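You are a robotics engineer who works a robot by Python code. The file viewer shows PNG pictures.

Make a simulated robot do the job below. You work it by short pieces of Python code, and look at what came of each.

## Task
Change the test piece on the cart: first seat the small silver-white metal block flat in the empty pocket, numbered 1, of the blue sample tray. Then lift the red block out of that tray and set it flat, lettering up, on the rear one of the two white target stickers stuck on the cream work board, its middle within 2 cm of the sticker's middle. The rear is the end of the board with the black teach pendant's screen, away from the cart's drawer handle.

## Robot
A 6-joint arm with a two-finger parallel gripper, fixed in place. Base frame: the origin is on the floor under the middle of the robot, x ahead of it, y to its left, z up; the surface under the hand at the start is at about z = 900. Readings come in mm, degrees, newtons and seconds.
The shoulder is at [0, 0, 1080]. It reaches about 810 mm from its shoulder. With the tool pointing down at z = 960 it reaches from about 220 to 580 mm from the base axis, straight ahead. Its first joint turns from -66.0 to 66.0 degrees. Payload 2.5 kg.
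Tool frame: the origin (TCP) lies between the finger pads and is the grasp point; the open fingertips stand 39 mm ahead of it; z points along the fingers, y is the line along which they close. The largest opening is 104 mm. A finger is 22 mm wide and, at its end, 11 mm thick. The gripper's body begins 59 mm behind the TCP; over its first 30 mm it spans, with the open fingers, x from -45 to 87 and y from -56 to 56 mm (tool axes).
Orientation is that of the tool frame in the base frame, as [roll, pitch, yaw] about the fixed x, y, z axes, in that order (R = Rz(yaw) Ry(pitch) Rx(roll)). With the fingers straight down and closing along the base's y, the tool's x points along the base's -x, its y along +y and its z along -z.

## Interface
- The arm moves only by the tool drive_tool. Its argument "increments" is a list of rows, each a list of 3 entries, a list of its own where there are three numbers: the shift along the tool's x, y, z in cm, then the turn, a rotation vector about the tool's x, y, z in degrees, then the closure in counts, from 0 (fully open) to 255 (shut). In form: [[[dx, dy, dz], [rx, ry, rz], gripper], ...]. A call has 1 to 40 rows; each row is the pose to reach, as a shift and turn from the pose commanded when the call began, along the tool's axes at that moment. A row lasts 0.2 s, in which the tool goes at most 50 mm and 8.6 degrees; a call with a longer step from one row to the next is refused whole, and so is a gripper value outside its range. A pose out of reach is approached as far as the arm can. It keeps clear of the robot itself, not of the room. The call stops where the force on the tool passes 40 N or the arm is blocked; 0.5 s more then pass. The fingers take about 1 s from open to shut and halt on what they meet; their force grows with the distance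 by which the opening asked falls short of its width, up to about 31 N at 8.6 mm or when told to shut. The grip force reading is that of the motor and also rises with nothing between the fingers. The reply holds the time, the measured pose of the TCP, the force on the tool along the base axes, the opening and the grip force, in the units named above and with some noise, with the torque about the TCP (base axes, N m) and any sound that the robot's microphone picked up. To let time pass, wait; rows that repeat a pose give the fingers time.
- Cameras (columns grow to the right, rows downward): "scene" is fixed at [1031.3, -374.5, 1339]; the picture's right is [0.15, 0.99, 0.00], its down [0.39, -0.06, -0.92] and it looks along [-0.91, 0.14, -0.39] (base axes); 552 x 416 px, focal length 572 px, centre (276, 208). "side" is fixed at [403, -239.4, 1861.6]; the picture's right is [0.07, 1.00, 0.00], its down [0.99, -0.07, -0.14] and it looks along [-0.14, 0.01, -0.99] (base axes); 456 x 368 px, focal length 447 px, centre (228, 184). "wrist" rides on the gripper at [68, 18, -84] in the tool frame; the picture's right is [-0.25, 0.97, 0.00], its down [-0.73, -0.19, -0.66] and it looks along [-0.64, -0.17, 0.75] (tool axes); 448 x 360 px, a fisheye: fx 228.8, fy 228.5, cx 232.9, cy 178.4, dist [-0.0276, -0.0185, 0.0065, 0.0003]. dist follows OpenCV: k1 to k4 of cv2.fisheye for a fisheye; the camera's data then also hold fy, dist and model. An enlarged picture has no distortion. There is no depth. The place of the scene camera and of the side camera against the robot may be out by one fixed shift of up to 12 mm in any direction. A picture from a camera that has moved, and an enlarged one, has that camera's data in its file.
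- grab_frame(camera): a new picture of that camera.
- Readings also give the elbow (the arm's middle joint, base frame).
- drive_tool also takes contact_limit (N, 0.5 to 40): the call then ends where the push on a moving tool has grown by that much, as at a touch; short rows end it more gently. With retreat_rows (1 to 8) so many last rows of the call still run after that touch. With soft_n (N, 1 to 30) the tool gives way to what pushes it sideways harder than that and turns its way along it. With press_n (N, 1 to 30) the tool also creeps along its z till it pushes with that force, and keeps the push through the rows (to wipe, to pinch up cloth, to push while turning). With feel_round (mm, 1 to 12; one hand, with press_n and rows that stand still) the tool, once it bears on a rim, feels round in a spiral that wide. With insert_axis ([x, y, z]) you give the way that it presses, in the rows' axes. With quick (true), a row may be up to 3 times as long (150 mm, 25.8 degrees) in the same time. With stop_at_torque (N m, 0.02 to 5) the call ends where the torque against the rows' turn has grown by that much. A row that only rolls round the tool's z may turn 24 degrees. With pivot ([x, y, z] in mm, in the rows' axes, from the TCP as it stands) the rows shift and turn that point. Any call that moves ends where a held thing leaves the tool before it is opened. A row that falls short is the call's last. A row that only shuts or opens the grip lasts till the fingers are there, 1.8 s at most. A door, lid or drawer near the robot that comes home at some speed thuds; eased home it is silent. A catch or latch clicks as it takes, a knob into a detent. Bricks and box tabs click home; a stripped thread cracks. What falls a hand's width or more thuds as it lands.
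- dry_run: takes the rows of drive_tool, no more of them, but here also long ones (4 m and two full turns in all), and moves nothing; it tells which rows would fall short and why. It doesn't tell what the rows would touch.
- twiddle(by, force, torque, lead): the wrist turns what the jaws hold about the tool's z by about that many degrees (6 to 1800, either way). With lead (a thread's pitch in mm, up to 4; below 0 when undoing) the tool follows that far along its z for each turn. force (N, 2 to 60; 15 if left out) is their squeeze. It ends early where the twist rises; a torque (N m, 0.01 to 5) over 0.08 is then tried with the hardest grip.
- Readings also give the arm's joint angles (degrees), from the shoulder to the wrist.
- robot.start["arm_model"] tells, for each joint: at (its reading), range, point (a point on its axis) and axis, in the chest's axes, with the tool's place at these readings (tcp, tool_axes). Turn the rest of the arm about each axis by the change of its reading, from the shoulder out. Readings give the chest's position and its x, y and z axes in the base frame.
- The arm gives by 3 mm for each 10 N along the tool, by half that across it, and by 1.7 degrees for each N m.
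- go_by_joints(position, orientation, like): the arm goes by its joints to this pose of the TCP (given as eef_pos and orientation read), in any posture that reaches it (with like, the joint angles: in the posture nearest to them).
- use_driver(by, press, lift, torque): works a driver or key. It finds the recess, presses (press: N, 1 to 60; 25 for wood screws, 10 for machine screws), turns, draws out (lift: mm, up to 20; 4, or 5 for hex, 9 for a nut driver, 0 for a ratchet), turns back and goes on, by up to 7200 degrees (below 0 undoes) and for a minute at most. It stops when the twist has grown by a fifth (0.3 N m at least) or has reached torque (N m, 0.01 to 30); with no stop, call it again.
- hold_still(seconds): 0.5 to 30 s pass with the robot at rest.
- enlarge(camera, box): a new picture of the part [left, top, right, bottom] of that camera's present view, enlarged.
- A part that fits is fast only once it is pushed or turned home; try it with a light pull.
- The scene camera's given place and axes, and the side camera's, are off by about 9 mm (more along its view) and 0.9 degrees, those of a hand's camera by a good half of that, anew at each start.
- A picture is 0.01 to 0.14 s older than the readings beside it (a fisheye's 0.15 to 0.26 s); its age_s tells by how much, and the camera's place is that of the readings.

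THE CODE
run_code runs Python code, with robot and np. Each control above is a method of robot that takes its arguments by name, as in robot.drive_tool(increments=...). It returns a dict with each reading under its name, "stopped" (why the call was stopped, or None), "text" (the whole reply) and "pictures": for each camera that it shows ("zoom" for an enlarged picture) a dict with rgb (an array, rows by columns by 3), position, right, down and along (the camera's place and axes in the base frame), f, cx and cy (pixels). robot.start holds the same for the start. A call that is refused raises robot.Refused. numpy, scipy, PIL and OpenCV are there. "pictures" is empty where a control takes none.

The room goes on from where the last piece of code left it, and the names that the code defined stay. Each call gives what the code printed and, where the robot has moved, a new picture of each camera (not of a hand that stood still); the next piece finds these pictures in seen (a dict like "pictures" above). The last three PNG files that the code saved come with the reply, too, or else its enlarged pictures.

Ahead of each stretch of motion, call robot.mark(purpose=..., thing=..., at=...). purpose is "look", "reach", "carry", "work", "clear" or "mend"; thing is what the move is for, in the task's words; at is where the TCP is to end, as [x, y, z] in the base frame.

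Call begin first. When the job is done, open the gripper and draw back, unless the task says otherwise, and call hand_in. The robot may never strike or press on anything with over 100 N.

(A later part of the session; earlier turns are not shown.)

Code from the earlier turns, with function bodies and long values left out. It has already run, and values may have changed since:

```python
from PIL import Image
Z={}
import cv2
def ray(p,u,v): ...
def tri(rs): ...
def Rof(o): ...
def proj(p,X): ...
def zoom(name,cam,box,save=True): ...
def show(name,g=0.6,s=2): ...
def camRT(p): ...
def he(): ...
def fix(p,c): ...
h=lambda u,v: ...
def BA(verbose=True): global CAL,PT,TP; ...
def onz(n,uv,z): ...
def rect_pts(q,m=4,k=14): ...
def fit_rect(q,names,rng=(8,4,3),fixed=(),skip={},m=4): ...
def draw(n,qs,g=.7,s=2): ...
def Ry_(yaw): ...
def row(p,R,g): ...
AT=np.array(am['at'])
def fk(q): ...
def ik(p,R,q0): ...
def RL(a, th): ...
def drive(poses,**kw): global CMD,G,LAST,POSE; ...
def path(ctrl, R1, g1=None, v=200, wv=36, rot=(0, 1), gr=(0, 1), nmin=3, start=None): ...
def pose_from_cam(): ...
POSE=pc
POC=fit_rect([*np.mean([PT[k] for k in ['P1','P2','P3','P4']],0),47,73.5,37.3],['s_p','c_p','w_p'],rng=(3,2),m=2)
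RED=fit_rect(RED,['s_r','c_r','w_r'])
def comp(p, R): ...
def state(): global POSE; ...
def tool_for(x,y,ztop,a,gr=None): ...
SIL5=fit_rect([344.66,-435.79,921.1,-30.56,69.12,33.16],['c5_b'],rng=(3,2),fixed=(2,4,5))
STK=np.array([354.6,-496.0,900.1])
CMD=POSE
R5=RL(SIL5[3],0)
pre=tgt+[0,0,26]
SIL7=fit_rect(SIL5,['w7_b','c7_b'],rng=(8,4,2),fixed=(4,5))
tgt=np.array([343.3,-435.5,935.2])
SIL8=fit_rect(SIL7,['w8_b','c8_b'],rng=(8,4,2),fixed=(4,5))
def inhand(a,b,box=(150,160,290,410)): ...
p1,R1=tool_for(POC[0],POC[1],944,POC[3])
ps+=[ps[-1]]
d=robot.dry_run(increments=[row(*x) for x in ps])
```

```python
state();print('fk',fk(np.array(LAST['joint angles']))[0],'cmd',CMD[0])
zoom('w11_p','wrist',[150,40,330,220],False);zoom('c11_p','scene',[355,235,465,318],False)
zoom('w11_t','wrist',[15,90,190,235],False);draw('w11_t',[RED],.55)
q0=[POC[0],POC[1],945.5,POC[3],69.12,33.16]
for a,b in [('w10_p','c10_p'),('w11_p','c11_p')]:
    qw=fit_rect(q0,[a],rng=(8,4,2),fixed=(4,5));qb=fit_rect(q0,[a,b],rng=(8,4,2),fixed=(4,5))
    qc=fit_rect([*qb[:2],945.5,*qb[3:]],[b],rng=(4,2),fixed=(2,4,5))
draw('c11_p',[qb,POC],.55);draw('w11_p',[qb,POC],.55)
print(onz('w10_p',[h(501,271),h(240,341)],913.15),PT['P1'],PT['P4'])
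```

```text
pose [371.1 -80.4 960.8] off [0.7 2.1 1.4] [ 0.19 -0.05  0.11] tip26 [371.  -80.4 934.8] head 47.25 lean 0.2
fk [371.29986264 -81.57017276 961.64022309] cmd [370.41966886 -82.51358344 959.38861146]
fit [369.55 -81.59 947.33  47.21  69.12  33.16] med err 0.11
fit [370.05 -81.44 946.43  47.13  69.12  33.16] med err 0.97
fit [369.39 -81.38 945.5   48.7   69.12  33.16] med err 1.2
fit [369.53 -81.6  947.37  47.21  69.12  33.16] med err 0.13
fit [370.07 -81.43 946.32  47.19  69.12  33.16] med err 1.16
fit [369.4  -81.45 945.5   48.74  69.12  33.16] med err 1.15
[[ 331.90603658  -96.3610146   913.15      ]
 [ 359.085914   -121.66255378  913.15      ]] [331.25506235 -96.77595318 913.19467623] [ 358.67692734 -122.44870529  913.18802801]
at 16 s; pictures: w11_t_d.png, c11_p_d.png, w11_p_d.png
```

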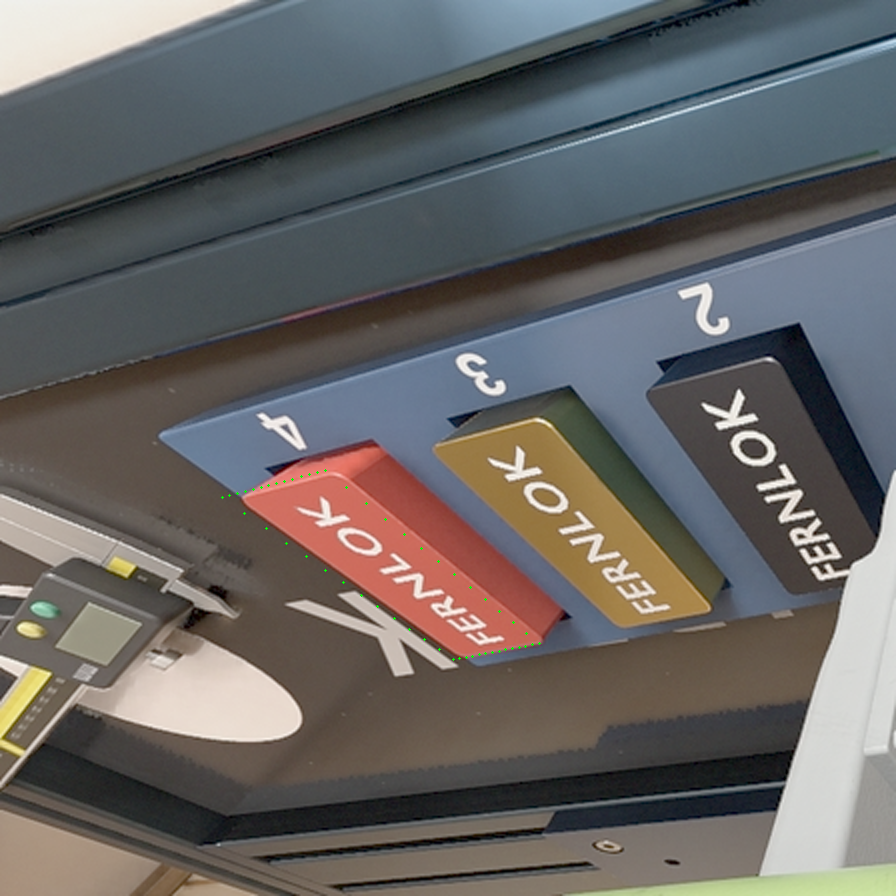

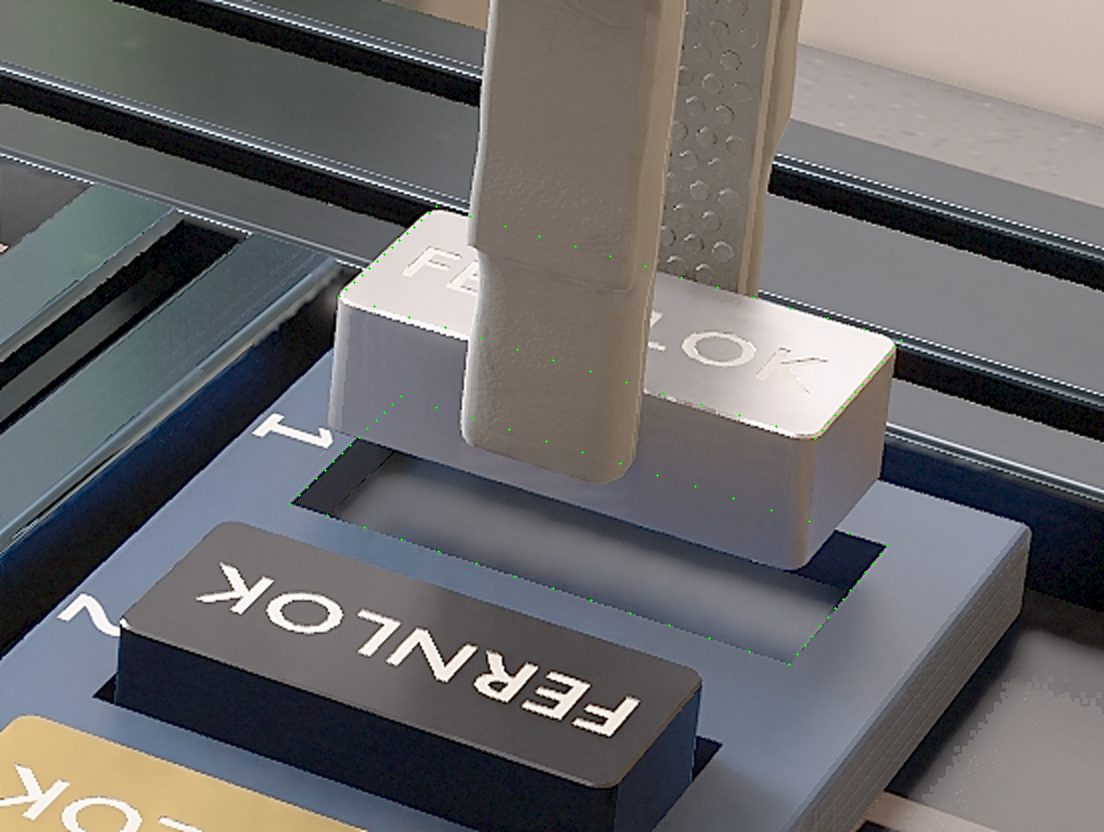

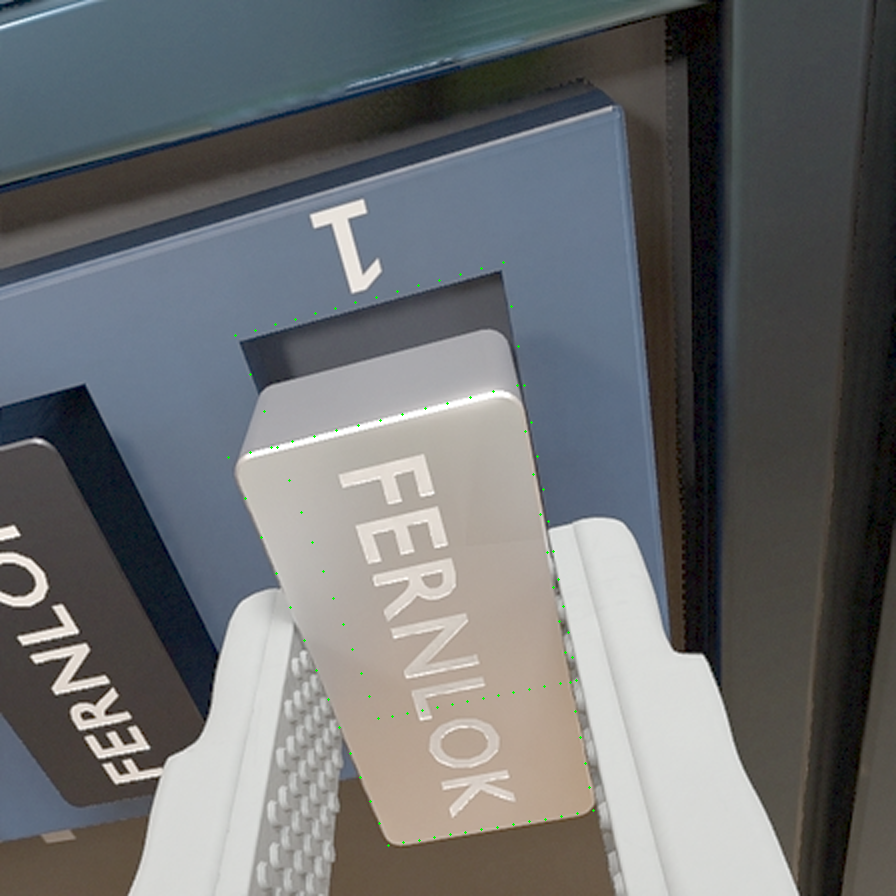

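```python
tgt=CMD[0]+[0.2,-0.3,0];tgt[2]=938.0
s0=CMD[0].copy();zs=[957,953.5,950.5,948,946,944,942.5,941.2,940,939,938]
ps=[(np.r_[tgt[:2],z],CMD[1],255) for z in zs]
drive(ps,contact_limit=4);state()
zoom('w12_b','wrist',[165,70,305,210],False);inhand('w8_b','w12_b')
zoom('w12_p','wrist',[150,40,330,220],False);show('w12_p',.55)
zoom('c12_p','scene',[355,245,465,328],False)
qb=fit_rect([POC[0],POC[1],925,POC[3],69.12,33.16],['w12_p','c12_p'],rng=(8,4,2),fixed=(4,5));draw('c12_p',[qb],.55)
```

```text
clock: 18.7
eef_pos: [370.1, -81.5, 940.8]
orientation: [179.7, -0.2, -133.0]
force: [-0.4, 0.4, 1.5]
ft_torque: [-0.06, 0.1, 0.02]
finger_gap: 34.1
gripper_force: 31.1
joint angles: [12.4, 31.4, 0.0, 111.3, -11.4, 43.6, -70.6]
elbow: [189.8, -43.7, 1343.8]
joints allow a turn about the tool's z of: [240.0, -100.0]
chest position: [0.8, 1.1, 1079.9]
chest axes: [[1.0, 0.0, 0.0], [0.0, 1.0, 0.0], [0.0, 0.0, 1.0]]
stopped None err [-0.5  1.3  2.8] [ 0.12  0.14 -0.14]
pose [371.4 -81.4 940.3] off [0.7 1.4 2.3] [ 0.12  0.1  -0.16] tip26 [371.2 -81.4 914.3] head 46.98 lean 0.32
fit [370.47 -82.23 925.65  47.05  69.12  33.16] med err 0.91
at 19 s; pictures: scene, wrist, side, diff.png, w12_p.png, c12_p_d.png
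```

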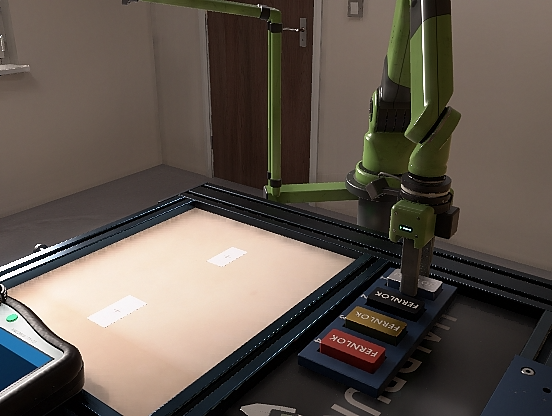

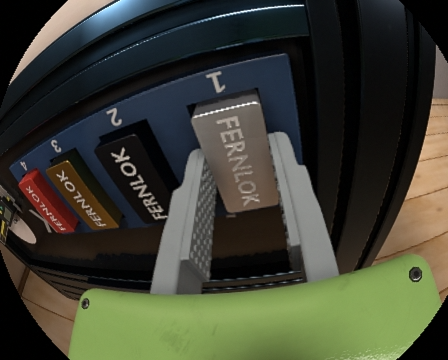

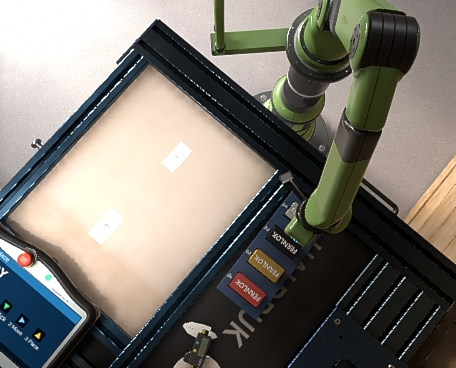

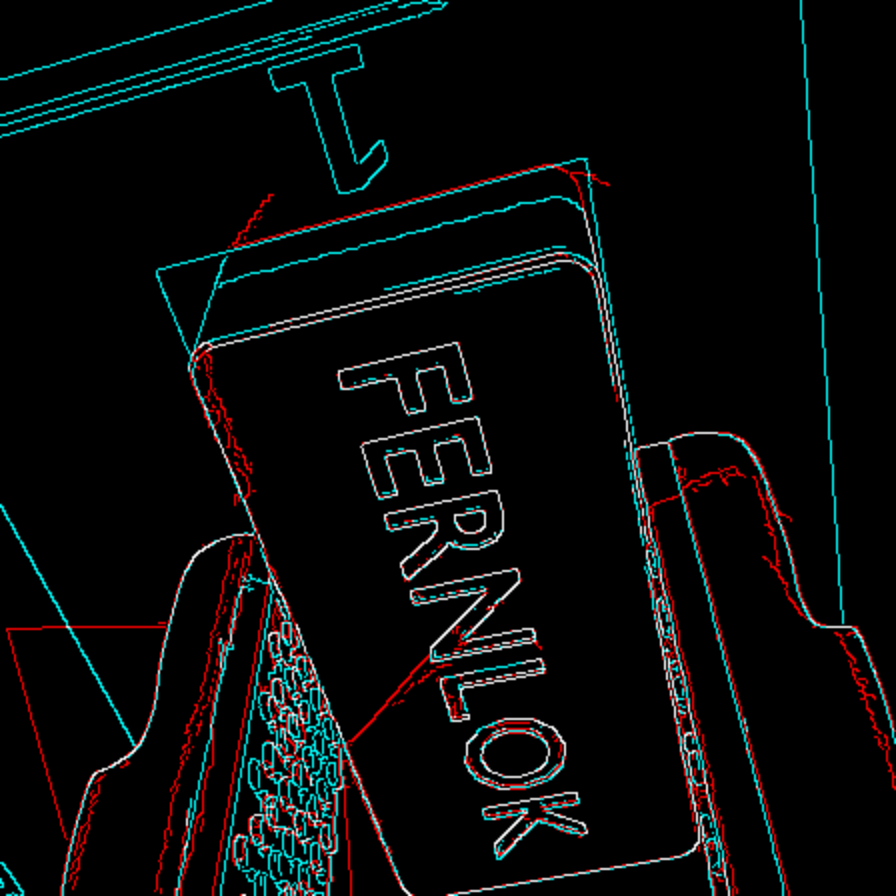

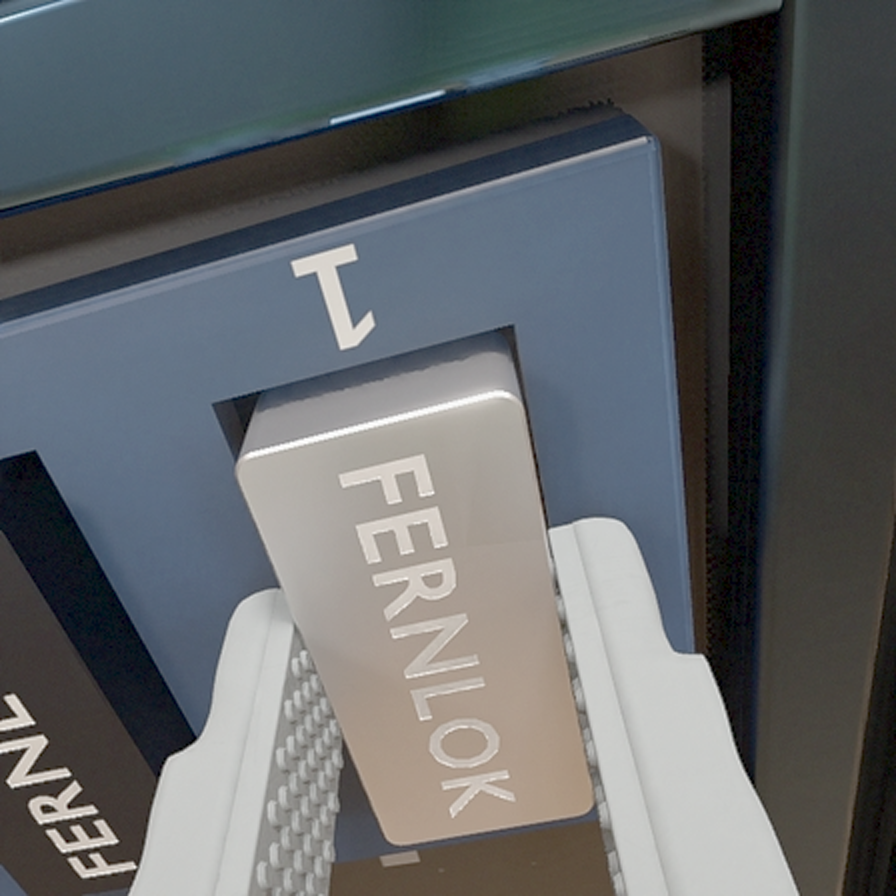

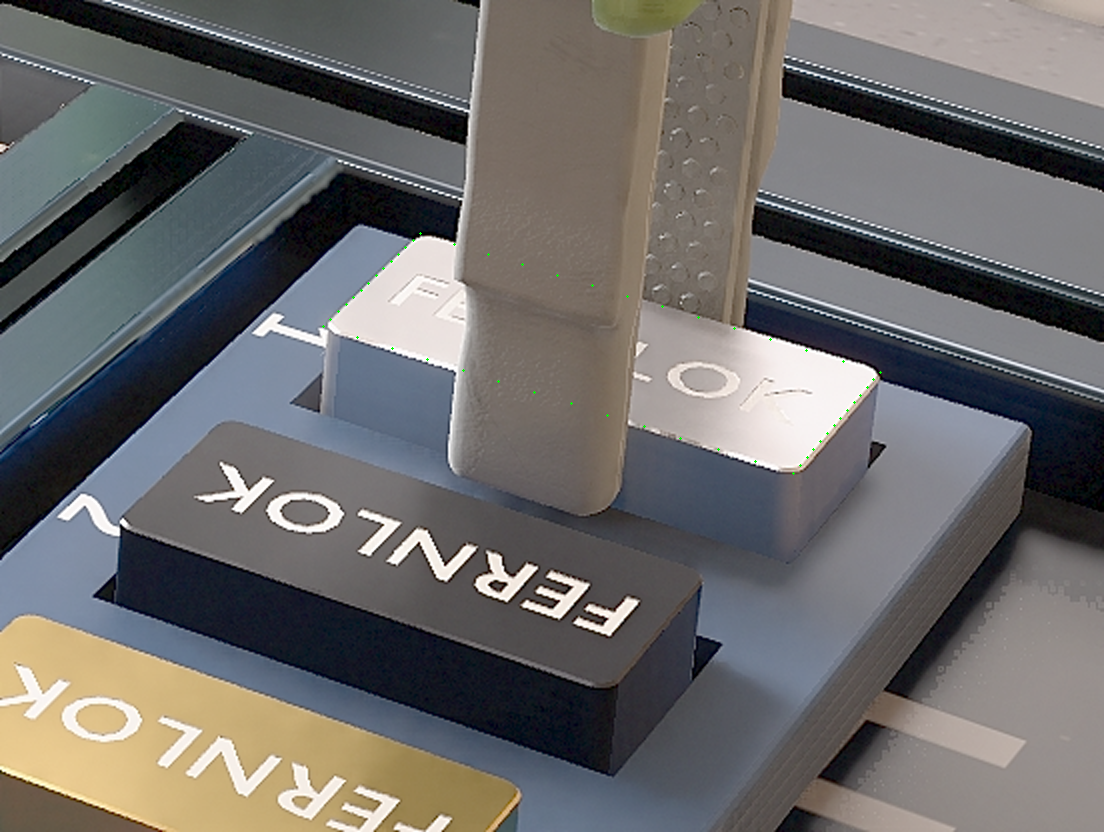

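```python
TH=6
STA=np.degrees(np.arctan2(*(onz('s4_st',[h(218,461),h(374,600)],900.1).mean(0)-onz('s4_st',[h(497,150),(326,143)],900.1).mean(0))[[1,0]]));print('sticker heading',STA)
RR_=RL(RED[3],TH);RT_=RL(STA,TH)
pre=np.array([RED[0],RED[1],940])-26*RR_[:,2]
chk=[(pre,RR_,140)]+[(np.array([STK[0],STK[1],z])-26*RT_[:,2],RT_,140) for z in (945,910)]
d=robot.dry_run(increments=[row(*x) for x in chk]);print(d['text'],[ik(x[0],x[1],AT)[0].round() for x in chk])
if 'every row' in d['text']:
    a=CMD[0]+[0,0,1.6];b=CMD[0]+[0,0,26]
    robot.mark(purpose='clear',thing='silver-white metal block',at=b.tolist())
    drive([(a,CMD[1],153)]+path([b],CMD[1],150,v=60,start=(a,CMD[1],153)))
    if LAST['stopped'] is None and LAST['finger_gap']>38:
        robot.mark(purpose='reach',thing='red block',at=(pre-[0,0,24.3]).tolist())
        drive(path([b+[8,-8,22],pre+[-8,8,28],pre],RR_,140,v=150,rot=(.05,.9)));state()
        zoom('w13_b','wrist',[160,45,310,195],False);zoom('c13_b','scene',[298,300,408,383],False)
        RED13=fit_rect([*RED[:4],69.3,33.5],['w13_b','c13_b'],rng=(8,4,2));draw('w13_b',[RED13],.6);draw('c13_b',[RED13],.6)
        zoom('s13_p','side',[260,190,340,260],False);show('s13_p',.8)
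```

```text
sticker heading -44.702642747967374
every row is in reach [array([ 25.,  53.,   0.,  60., -15.,  76., -96.]), array([ 55.,  67.,   0.,  30., -26.,  92., -38.]), array([ 55.,  68.,   0.,  35., -23.,  84., -35.])]
clock: 19.9
eef_pos: [369.1, -82.8, 966.8]
orientation: [179.7, -0.3, -133.0]
force: [-0.1, -1.1, -0.3]
ft_torque: [0.01, 0.01, -0.01]
finger_gap: 43.0
gripper_force: 0.0
joint angles: [12.5, 28.1, 0.0, 110.2, -13.1, 49.0, -72.1]
elbow: [175.9, -40.4, 1356.5]
joints allow a turn about the tool's z of: [240.0, -100.0]
chest position: [0.8, 1.1, 1079.9]
chest axes: [[1.0, 0.0, 0.0], [0.0, 1.0, 0.0], [0.0, 0.0, 1.0]]
stopped None err [-1.5  0.   2.8] [ 0.05  0.21 -0.14]
clock: 22.1
eef_pos: [504.7, -207.1, 966.5]
orientation: [179.9, 6.0, -132.7]
force: [-0.9, 0.3, 0.3]
ft_torque: [0.0, 0.01, -0.02]
finger_gap: 45.7
gripper_force: 0.1
joint angles: [24.5, 53.3, 0.0, 60.1, -15.3, 76.8, -96.0]
elbow: [255.8, -115.5, 1255.0]
joints allow a turn about the tool's z of: [260.0, -70.0]
chest position: [0.8, 1.1, 1079.9]
chest axes: [[1.0, 0.0, 0.0], [0.0, 1.0, 0.0], [0.0, 0.0, 1.0]]
stopped None err [0.9 3.3 0.6] [0.07 0.07 0.09]
pose [ 506.6 -207.1  965.4] off [ 2.8  3.3 -0.4] [0.12 0.08 0.15] tip26 [ 508.4 -205.   939.6] head 47.37 lean 6.04
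fit [ 507.58 -209.58  926.37   47.09   69.9    34.01] med err 0.59
at 22 s; pictures: scene, wrist, side, w13_b_d.png, c13_b_d.png, s13_p.png
```

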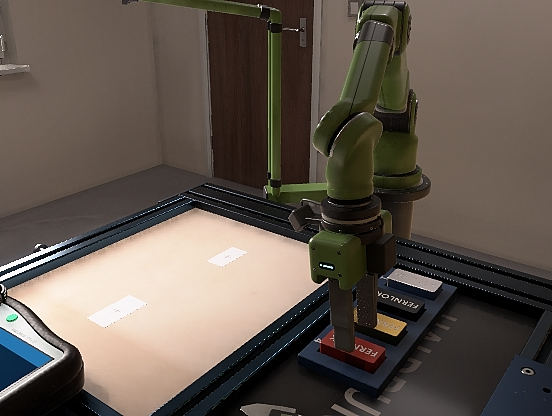

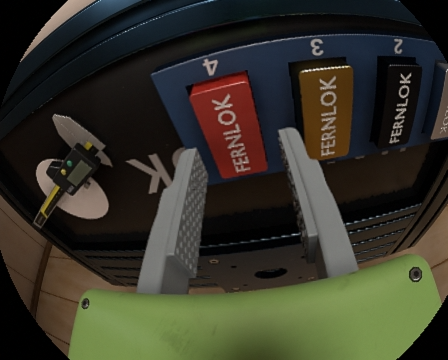

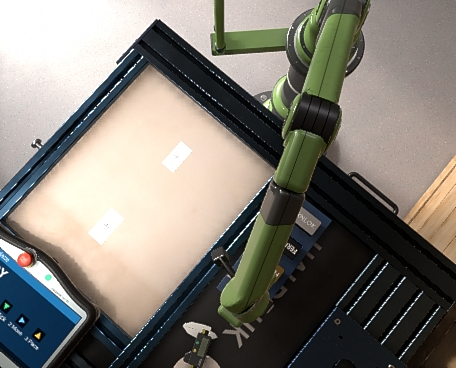

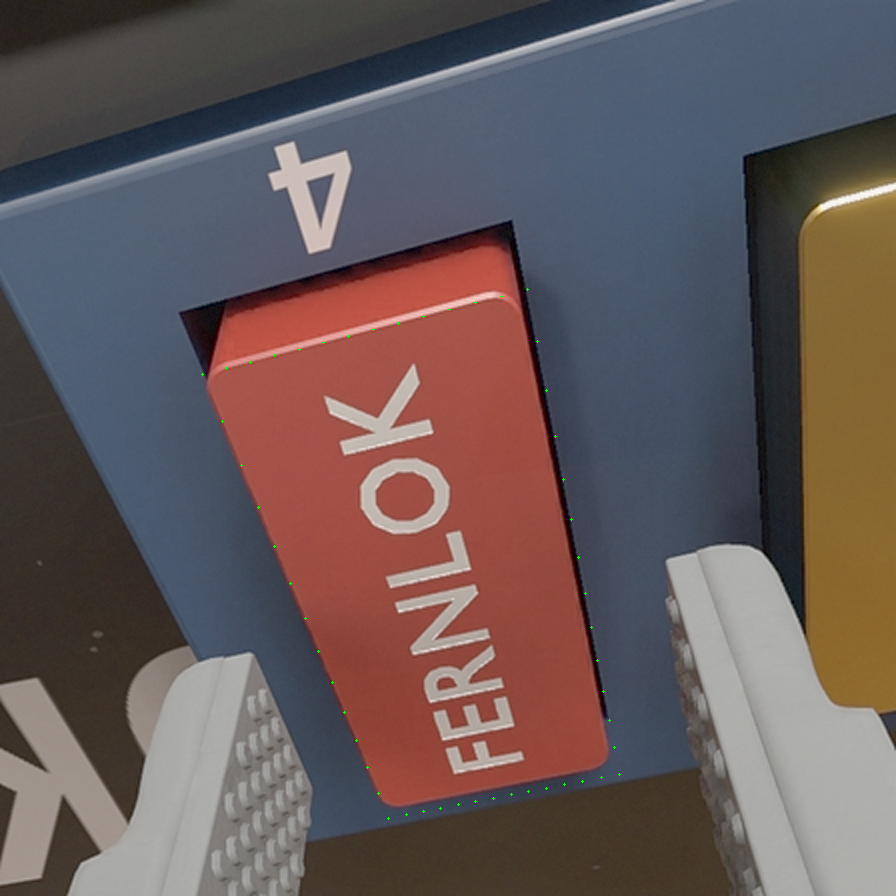

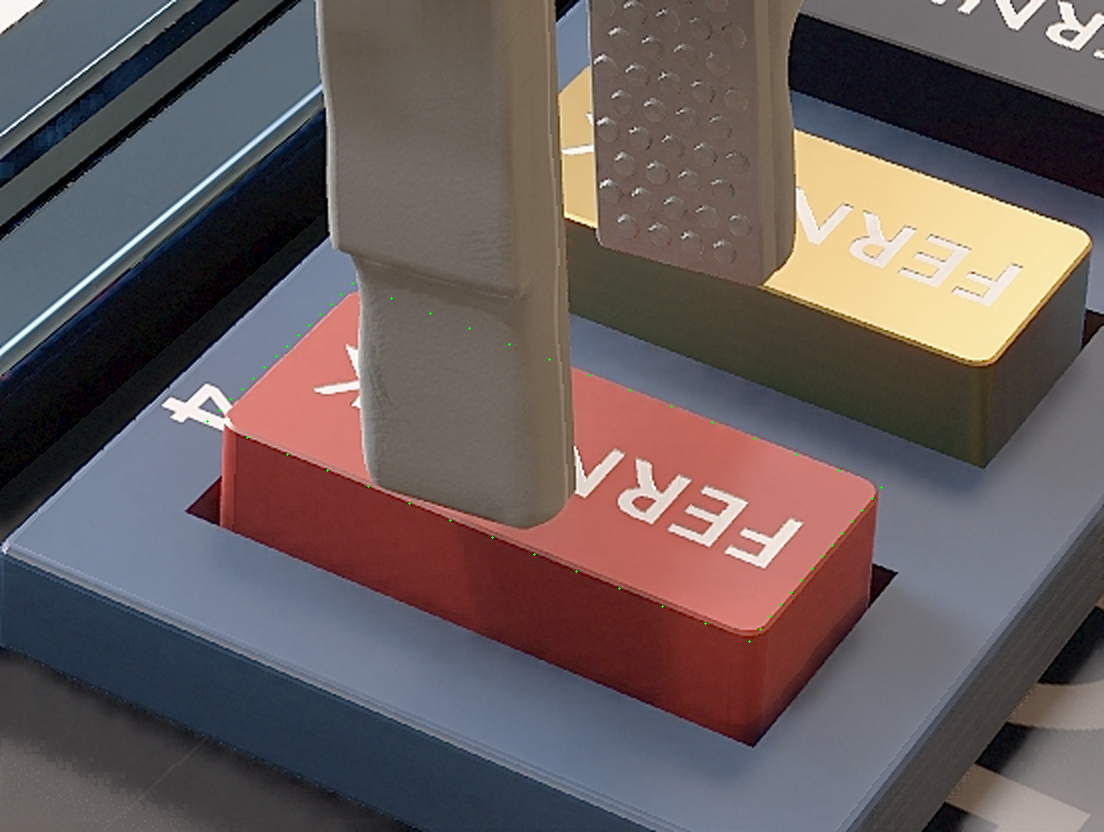

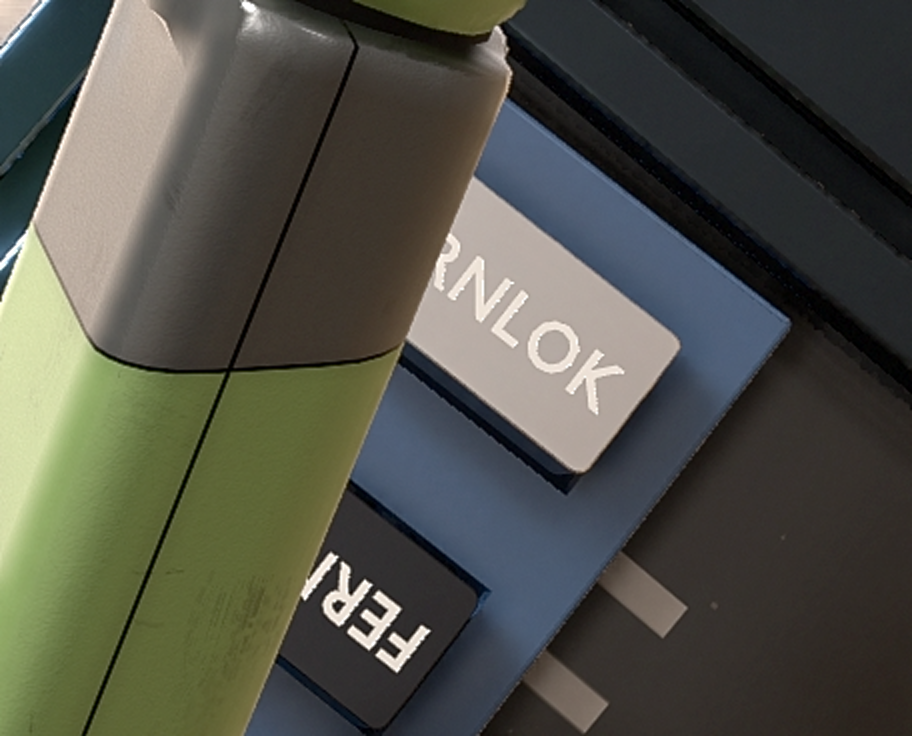

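```python
print('fk',fk(np.array(LAST['joint angles']))[0],'cmd',CMD[0])
qw=fit_rect([506.5,-209.5,925.3,47.1,69.12,33.16],['w13_b'],rng=(6,3,2),fixed=(4,5));draw('w13_b',[qw],.6)
qc=fit_rect([506,-208.6,925.3,47.1,69.5,33.8],['c_r'],rng=(4,2),fixed=(2,))
print('block in tool',POSE[1].T@(qw[:3]-POSE[0]))
print('pocket from wrist',onz('w13_b',[h(512,220),h(178,312)],913.2),PT['R1'],PT['R4'])
for t,uv in [((10.6,24.1,28.2),(599,246)),((-10.6,24.1,28.2),(760,287))]:
    print(uv,(2*proj(fix(Z['c13_b'],CAL),POSE[0]+POSE[1]@np.array(t))).round(1),(2*proj(fix(Z['c13_b'],CAL),CMD[0]+CMD[1]@np.array(t))).round(1))
```

```text
fk [ 505.06909488 -207.31055877  965.73793653] cmd [ 503.82504917 -210.38103118  965.85756928]
fit [ 508.07 -209.82  924.85   47.17   69.12   33.16] med err 0.52
fit [ 506.22 -208.7   925.3    47.23   69.46   34.19] med err 0.02
block in tool [ 5.31398421 -3.02290575 40.22551167]
pocket from wrist [[ 470.20536506 -225.06259263  913.2       ]
 [ 497.78844153 -250.66090978  913.2       ]] [ 468.18706996 -222.48000741  913.19497645] [ 495.59243926 -248.57862318  913.21721149]
(599, 246) [603.4 255.8] [570.5 242.2]
(760, 287) [765.4 299.1] [731.3 285.4]
at 22 s; pictures: w13_b_d.png
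```

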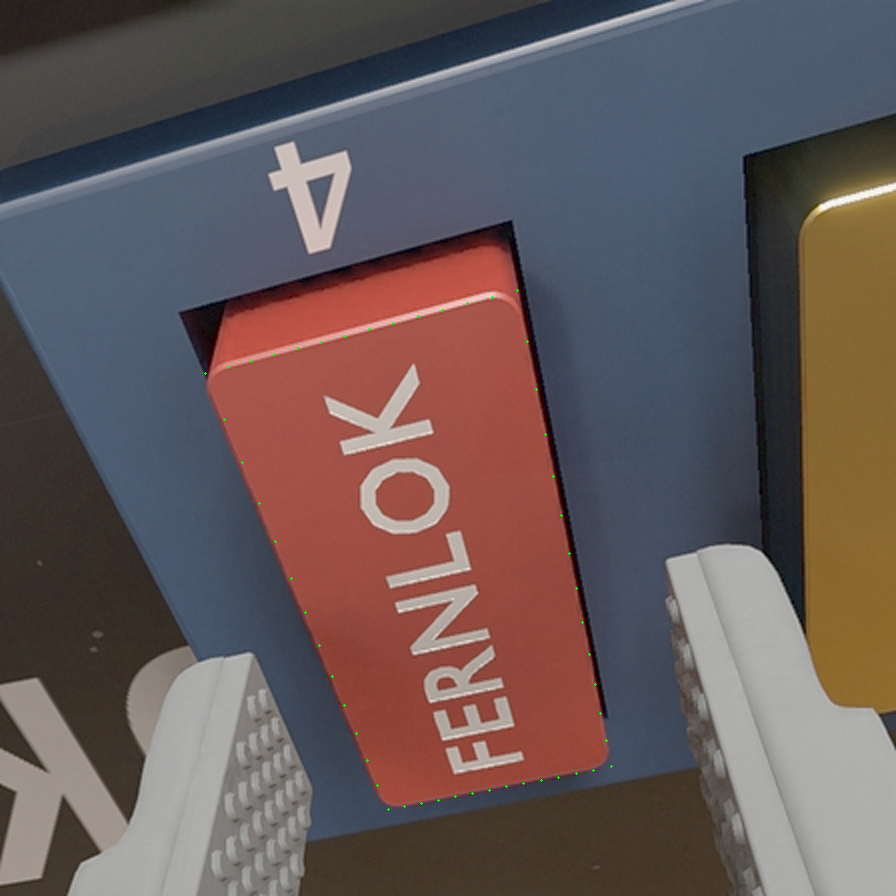

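```python
tgt=np.array([507.0,-209.6,918.0])-26*RR_[:,2]
drive(path([tgt+[0,0,12],tgt],RR_,v=25),contact_limit=5);state()
print('fk',fk(np.array(LAST['joint angles']))[0],'cmd',CMD[0])
zoom('w14_b','wrist',[165,70,305,210],False);zoom('c14_b','scene',[298,308,408,391],False);show('c14_b',.6)
qw=fit_rect([506.5,-209.2,925.3,47.1,69.12,33.16],['w14_b'],rng=(12,6,3,2),fixed=(4,5));draw('w14_b',[qw],.6)
print('block in tool',POSE[1].T@(qw[:3]-POSE[0]))
```

```text
clock: 23.7
eef_pos: [505.7, -211.2, 945.2]
orientation: [180.0, 6.0, -132.7]
force: [0.3, 0.5, -0.3]
ft_torque: [0.01, -0.02, 0.01]
finger_gap: 45.7
gripper_force: 0.1
joint angles: [24.8, 55.1, 0.0, 61.0, -14.0, 73.5, -95.5]
elbow: [259.2, -120.9, 1247.5]
joints allow a turn about the tool's z of: [260.0, -70.0]
chest position: [0.8, 1.1, 1079.9]
chest axes: [[1.0, 0.0, 0.0], [0.0, 1.0, 0.0], [0.0, 0.0, 1.0]]
stopped None err [0.5 0.4 1.3] [0.   0.   0.08]
pose [ 505.6 -210.5  944.8] off [0.4 1.  0.9] [0.06 0.05 0.15] tip26 [ 507.4 -208.5  918.9] head 47.37 lean 6.01
fk [ 505.03472536 -210.41175904  944.73534441] cmd [ 505.15407317 -211.59465914  943.85756928]
fit [ 506.24 -208.91  924.45   47.21   69.12   33.16] med err 0.52
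block in tool [ 0.48013769  0.58509293 20.41501006]
at 24 s; pictures: scene, wrist, side, c14_b.png, w14_b_d.png
```

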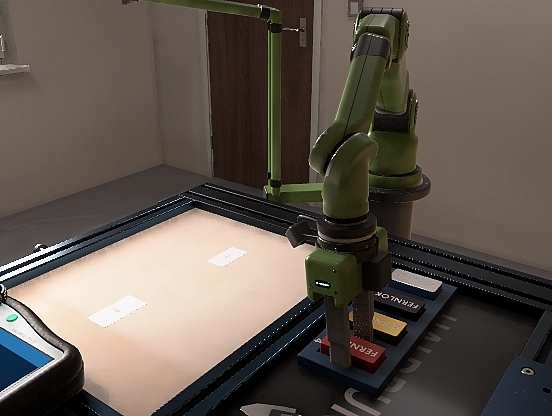

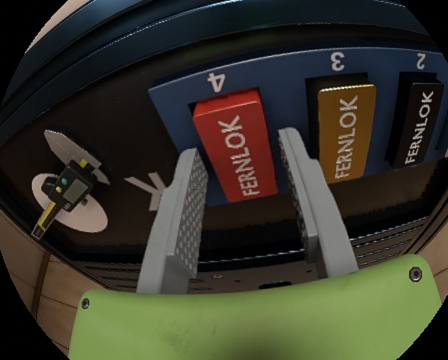

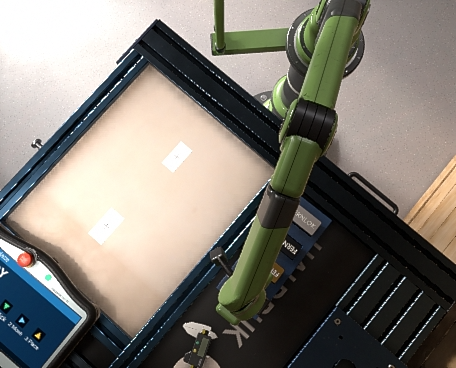

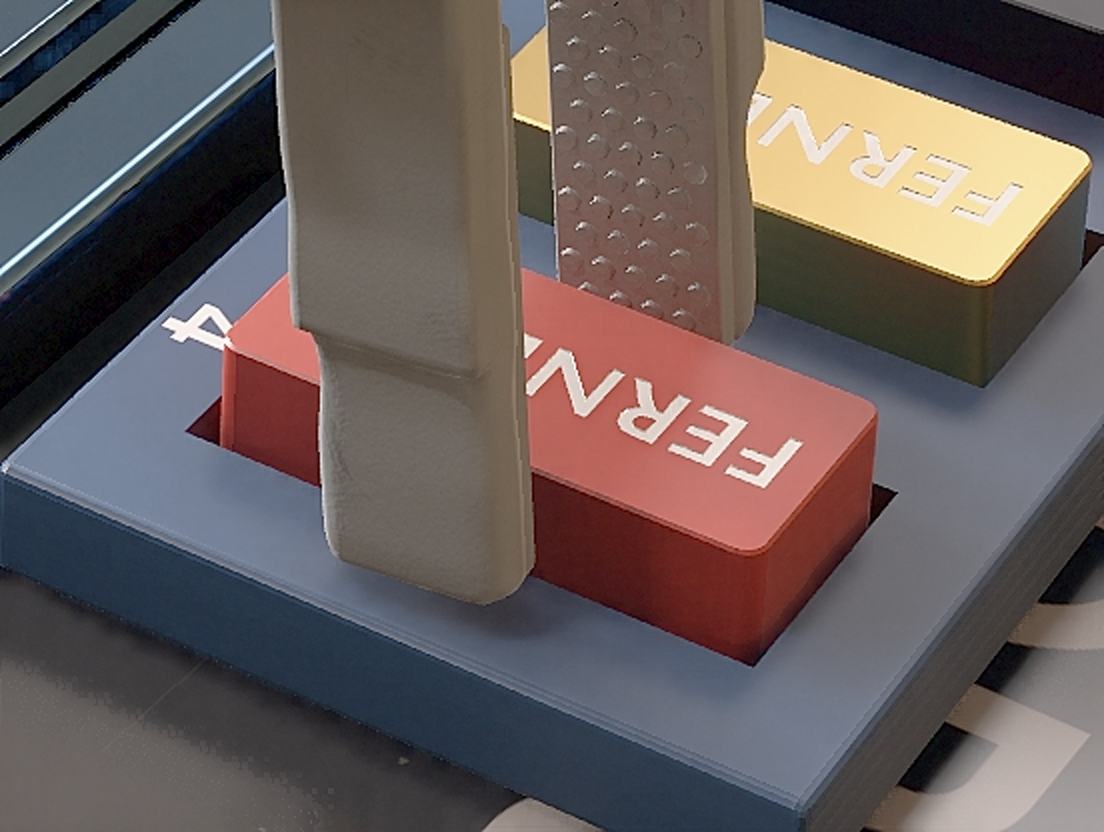

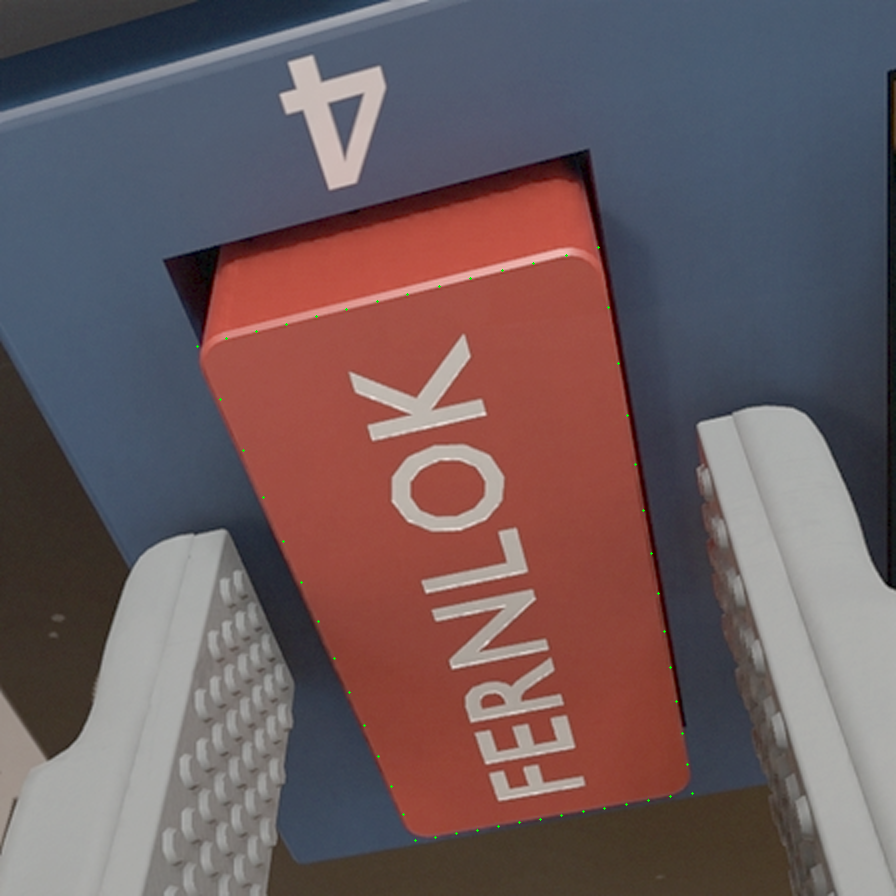

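```python
t0=CMD[0].copy();t1=t0+[-.3,.2,-3.6]
robot.mark(purpose='reach',thing='red block',at=t1.tolist())
drive([((t0+t1)/2,RR_,153),(t1,RR_,164),(t1,RR_,255)]);state()
zoom('w15_b','wrist',[165,70,305,210],False);zoom('c15_b','scene',[298,308,408,391],False);show('c15_b',.6)
RED15=fit_rect([506.3,-208.8,925.3,47.2,69.12,33.16],['w15_b'],rng=(8,4,2),fixed=(4,5))
GR=(POSE[0].copy(),POSE[1].copy(),RED15.copy());GR[2][2]=925.3
if 30<LAST['finger_gap']<36 and LAST['stopped'] is None:
    up=t1+[0,0,22]
    robot.mark(purpose='carry',thing='red block',at=tool_for(STK[0],STK[1],921.2,STA)[0].tolist())
    drive(path([up],RR_,v=35));state()
    zoom('w16_b','wrist',[165,70,305,210],False);zoom('c16_b','scene',[298,300,408,383],False);show('c16_b',.6);inhand('w15_b','w16_b')
```

```text
clock: 24.9
eef_pos: [503.1, -209.7, 941.7]
orientation: [179.9, 6.0, -132.8]
force: [-0.3, -0.3, 0.2]
ft_torque: [0.01, 0.02, 0.01]
finger_gap: 34.1
gripper_force: 31.1
joint angles: [24.9, 55.2, 0.0, 61.5, -13.7, 72.7, -95.3]
elbow: [256.9, -120.1, 1245.8]
joints allow a turn about the tool's z of: [260.0, -70.0]
chest position: [0.8, 1.1, 1079.9]
chest axes: [[1.0, 0.0, 0.0], [0.0, 1.0, 0.0], [0.0, 0.0, 1.0]]
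stopped None err [-1.8  1.7  1.4] [ 0.07  0.07 -0.01]
pose [ 505.  -210.4  939.4] off [ 0.2  1.  -0.9] [0.18 0.15 0.16] tip26 [ 506.8 -208.3  913.5] head 47.38 lean 6.03
fit [ 506.14 -208.95  923.57   47.4    69.12   33.16] med err 0.48
clock: 26.3
eef_pos: [505.1, -212.6, 962.9]
orientation: [180.0, 6.0, -132.8]
force: [1.0, -0.6, -0.9]
ft_torque: [0.01, -0.03, 0.01]
finger_gap: 34.1
gripper_force: 30.8
joint angles: [24.8, 53.7, 0.0, 59.9, -15.2, 76.5, -96.2]
elbow: [255.7, -117.4, 1252.8]
joints allow a turn about the tool's z of: [260.0, -70.0]
chest position: [0.8, 1.1, 1079.9]
chest axes: [[1.0, 0.0, 0.0], [0.0, 1.0, 0.0], [0.0, 0.0, 1.0]]
stopped None err [ 0.2 -1.2  0.6] [ 0.    0.   -0.02]
pose [ 504.9 -209.9  962.8] off [0.1 1.5 0.6] [ 0.11 -0.03  0.09] tip26 [ 506.8 -207.9  937. ] head 47.31 lean 6.1
at 26 s; pictures: scene, wrist, side, c15_b.png, c16_b.png, diff.png
```

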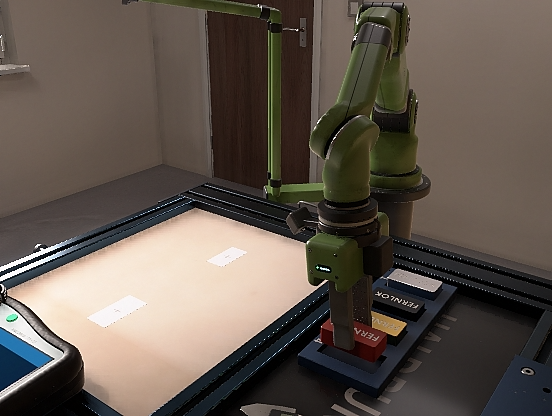

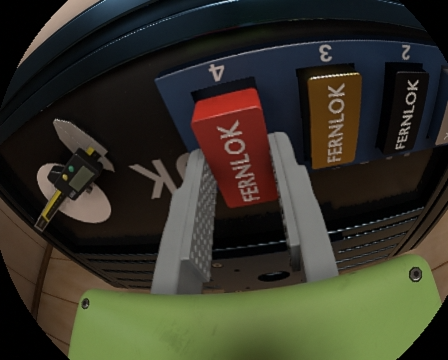

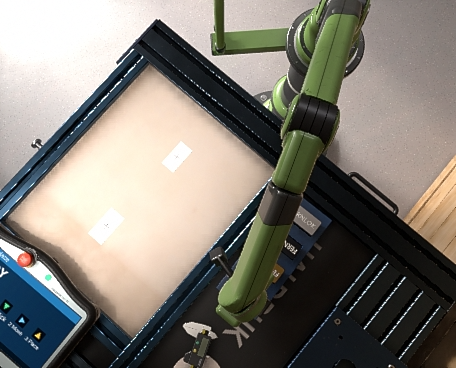

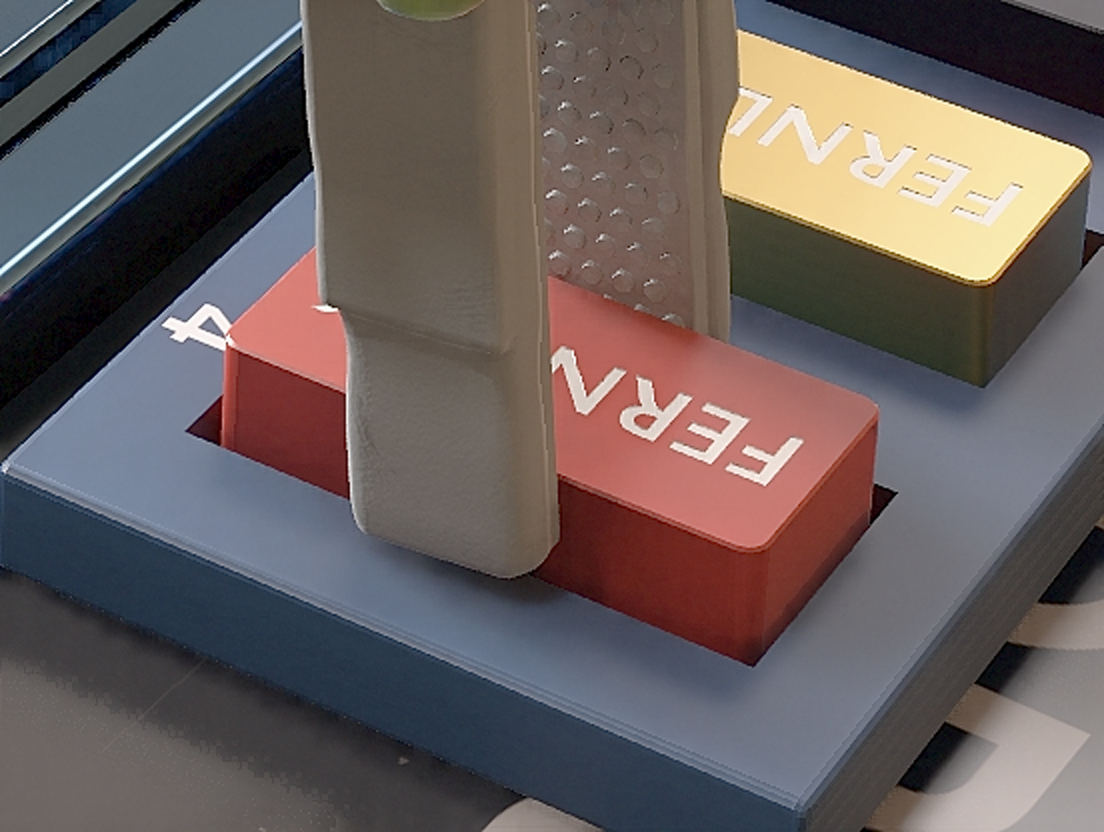

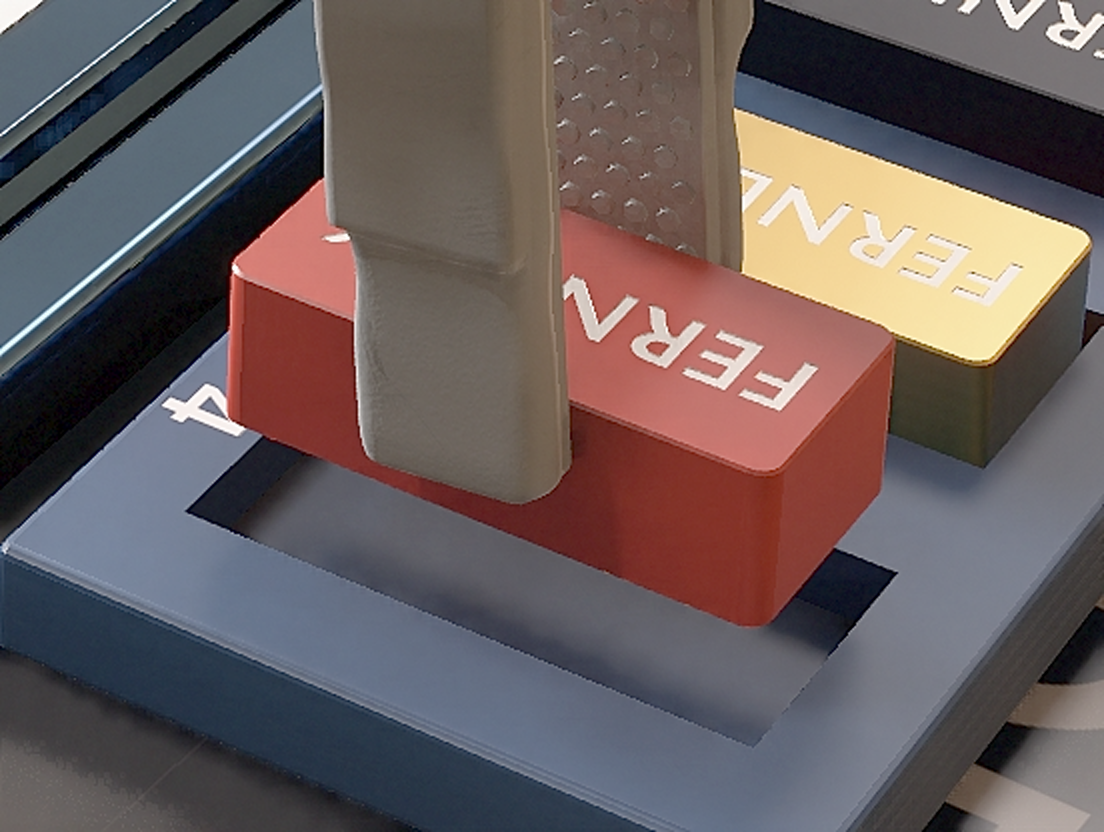

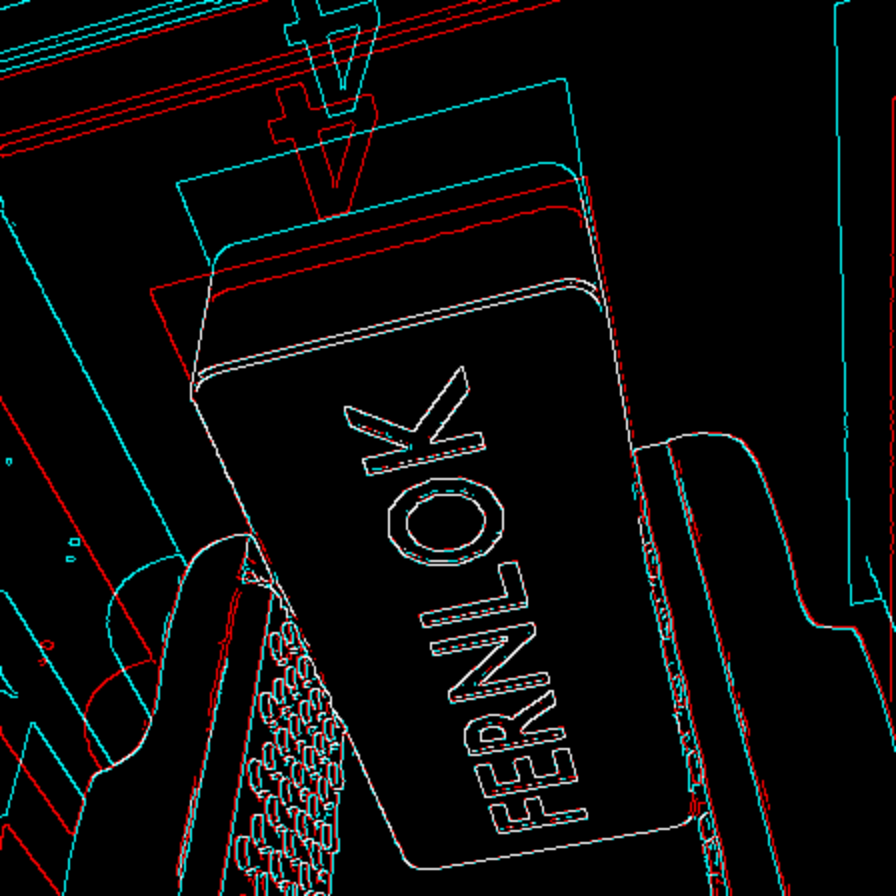

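```python
GR[0][2]=941.0
p1,R1=tool_for(STK[0],STK[1],932,STA)
ps=path([CMD[0]+[-5,-5,45],p1+[0,30,65],p1],R1,255,v=140,wv=30,rot=(.04,.85))
d=robot.dry_run(increments=[row(*x) for x in ps]);print(len(ps),d['text']);print([(x[0]-[0,0,37]).round().tolist() for x in ps]);print([int(ik(x[0],x[1],AT)[0][3]) for x in ps])
if 'every row' in d['text']:
    robot.mark(purpose='carry',thing='red block',at=tool_for(STK[0],STK[1],921.2,STA)[0].tolist())
    drive(ps);state()
    if LAST['stopped'] is None and LAST['finger_gap']>30:
        drive([(np.r_[p1[:2],z],R1,255) for z in [945,942.5,940.3,938.6,937.2,936,935,934.4]],contact_limit=4);state()
    zoom('w17_b','wrist',[165,70,305,210],False);inhand('w15_b','w17_b');show('w17_b',.8)
    zoom('c17_b','scene',[70,262,170,337],False);show('c17_b',.7)
```

```text
25 every row is in reach
[[505.0, -212.0, 927.0], [503.0, -214.0, 932.0], [499.0, -220.0, 938.0], [494.0, -229.0, 943.0], [487.0, -240.0, 947.0], [479.0, -254.0, 951.0], [470.0, -269.0, 954.0], [461.0, -284.0, 956.0], [453.0, -299.0, 958.0], [444.0, -314.0, 959.0], [435.0, -329.0, 959.0], [427.0, -345.0, 959.0], [418.0, -360.0, 959.0], [410.0, -376.0, 958.0], [401.0, -391.0, 956.0], [393.0, -406.0, 954.0], [385.0, -422.0, 951.0], [377.0, -437.0, 947.0], [370.0, -452.0, 942.0], [363.0, -465.0, 937.0], [358.0, -477.0, 930.0], [355.0, -486.0, 923.0], [354.0, -491.0, 917.0], [353.0, -494.0, 912.0], [353.0, -495.0, 911.0]]
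[59, 59, 59, 60, 61, 61, 62, 62, 62, 62, 61, 61, 60, 58, 57, 55, 52, 50, 47, 43, 40, 36, 34, 33, 32]
clock: 31.7
eef_pos: [354.0, -493.5, 949.1]
orientation: [179.8, 5.9, 135.4]
force: [1.0, 0.6, -1.1]
ft_torque: [-0.03, 0.01, -0.03]
finger_gap: 34.1
gripper_force: 30.8
joint angles: [54.8, 68.1, 0.0, 32.2, -24.6, 88.0, -36.3]
elbow: [184.1, -257.6, 1181.7]
joints allow a turn about the tool's z of: [200.0, -130.0]
chest position: [0.8, 1.1, 1079.9]
chest axes: [[1.0, 0.0, 0.0], [0.0, 1.0, 0.0], [0.0, 0.0, 1.0]]
stopped None err [0.8 1.3 1.4] [0.07 0.12 0.15]
pose [ 353.6 -493.7  947.5] off [ 0.3  1.1 -0.2] [0.08 0.22 0.21] tip26 [ 355.5 -495.6  921.7] head -44.52 lean 5.82
clock: 33.5
eef_pos: [354.3, -491.6, 937.4]
orientation: [179.8, 5.8, 135.5]
force: [-0.3, 0.6, 2.2]
ft_torque: [0.01, -0.08, -0.02]
finger_gap: 34.1
gripper_force: 30.4
joint angles: [54.8, 67.8, 0.0, 35.2, -23.1, 84.5, -35.0]
elbow: [180.2, -257.5, 1179.2]
joints allow a turn about the tool's z of: [200.0, -130.0]
chest position: [0.8, 1.1, 1079.9]
chest axes: [[1.0, 0.0, 0.0], [0.0, 1.0, 0.0], [0.0, 0.0, 1.0]]
stopped None err [1.1 3.2 3. ] [0.14 0.19 0.25]
pose [ 352.5 -492.6  938.2] off [-0.7  2.3  3.8] [0.04 0.1  0.11] tip26 [ 354.5 -494.4  912.3] head -44.62 lean 5.93
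at 34 s; pictures: scene, wrist, side, diff.png, w17_b.png, c17_b.png
```

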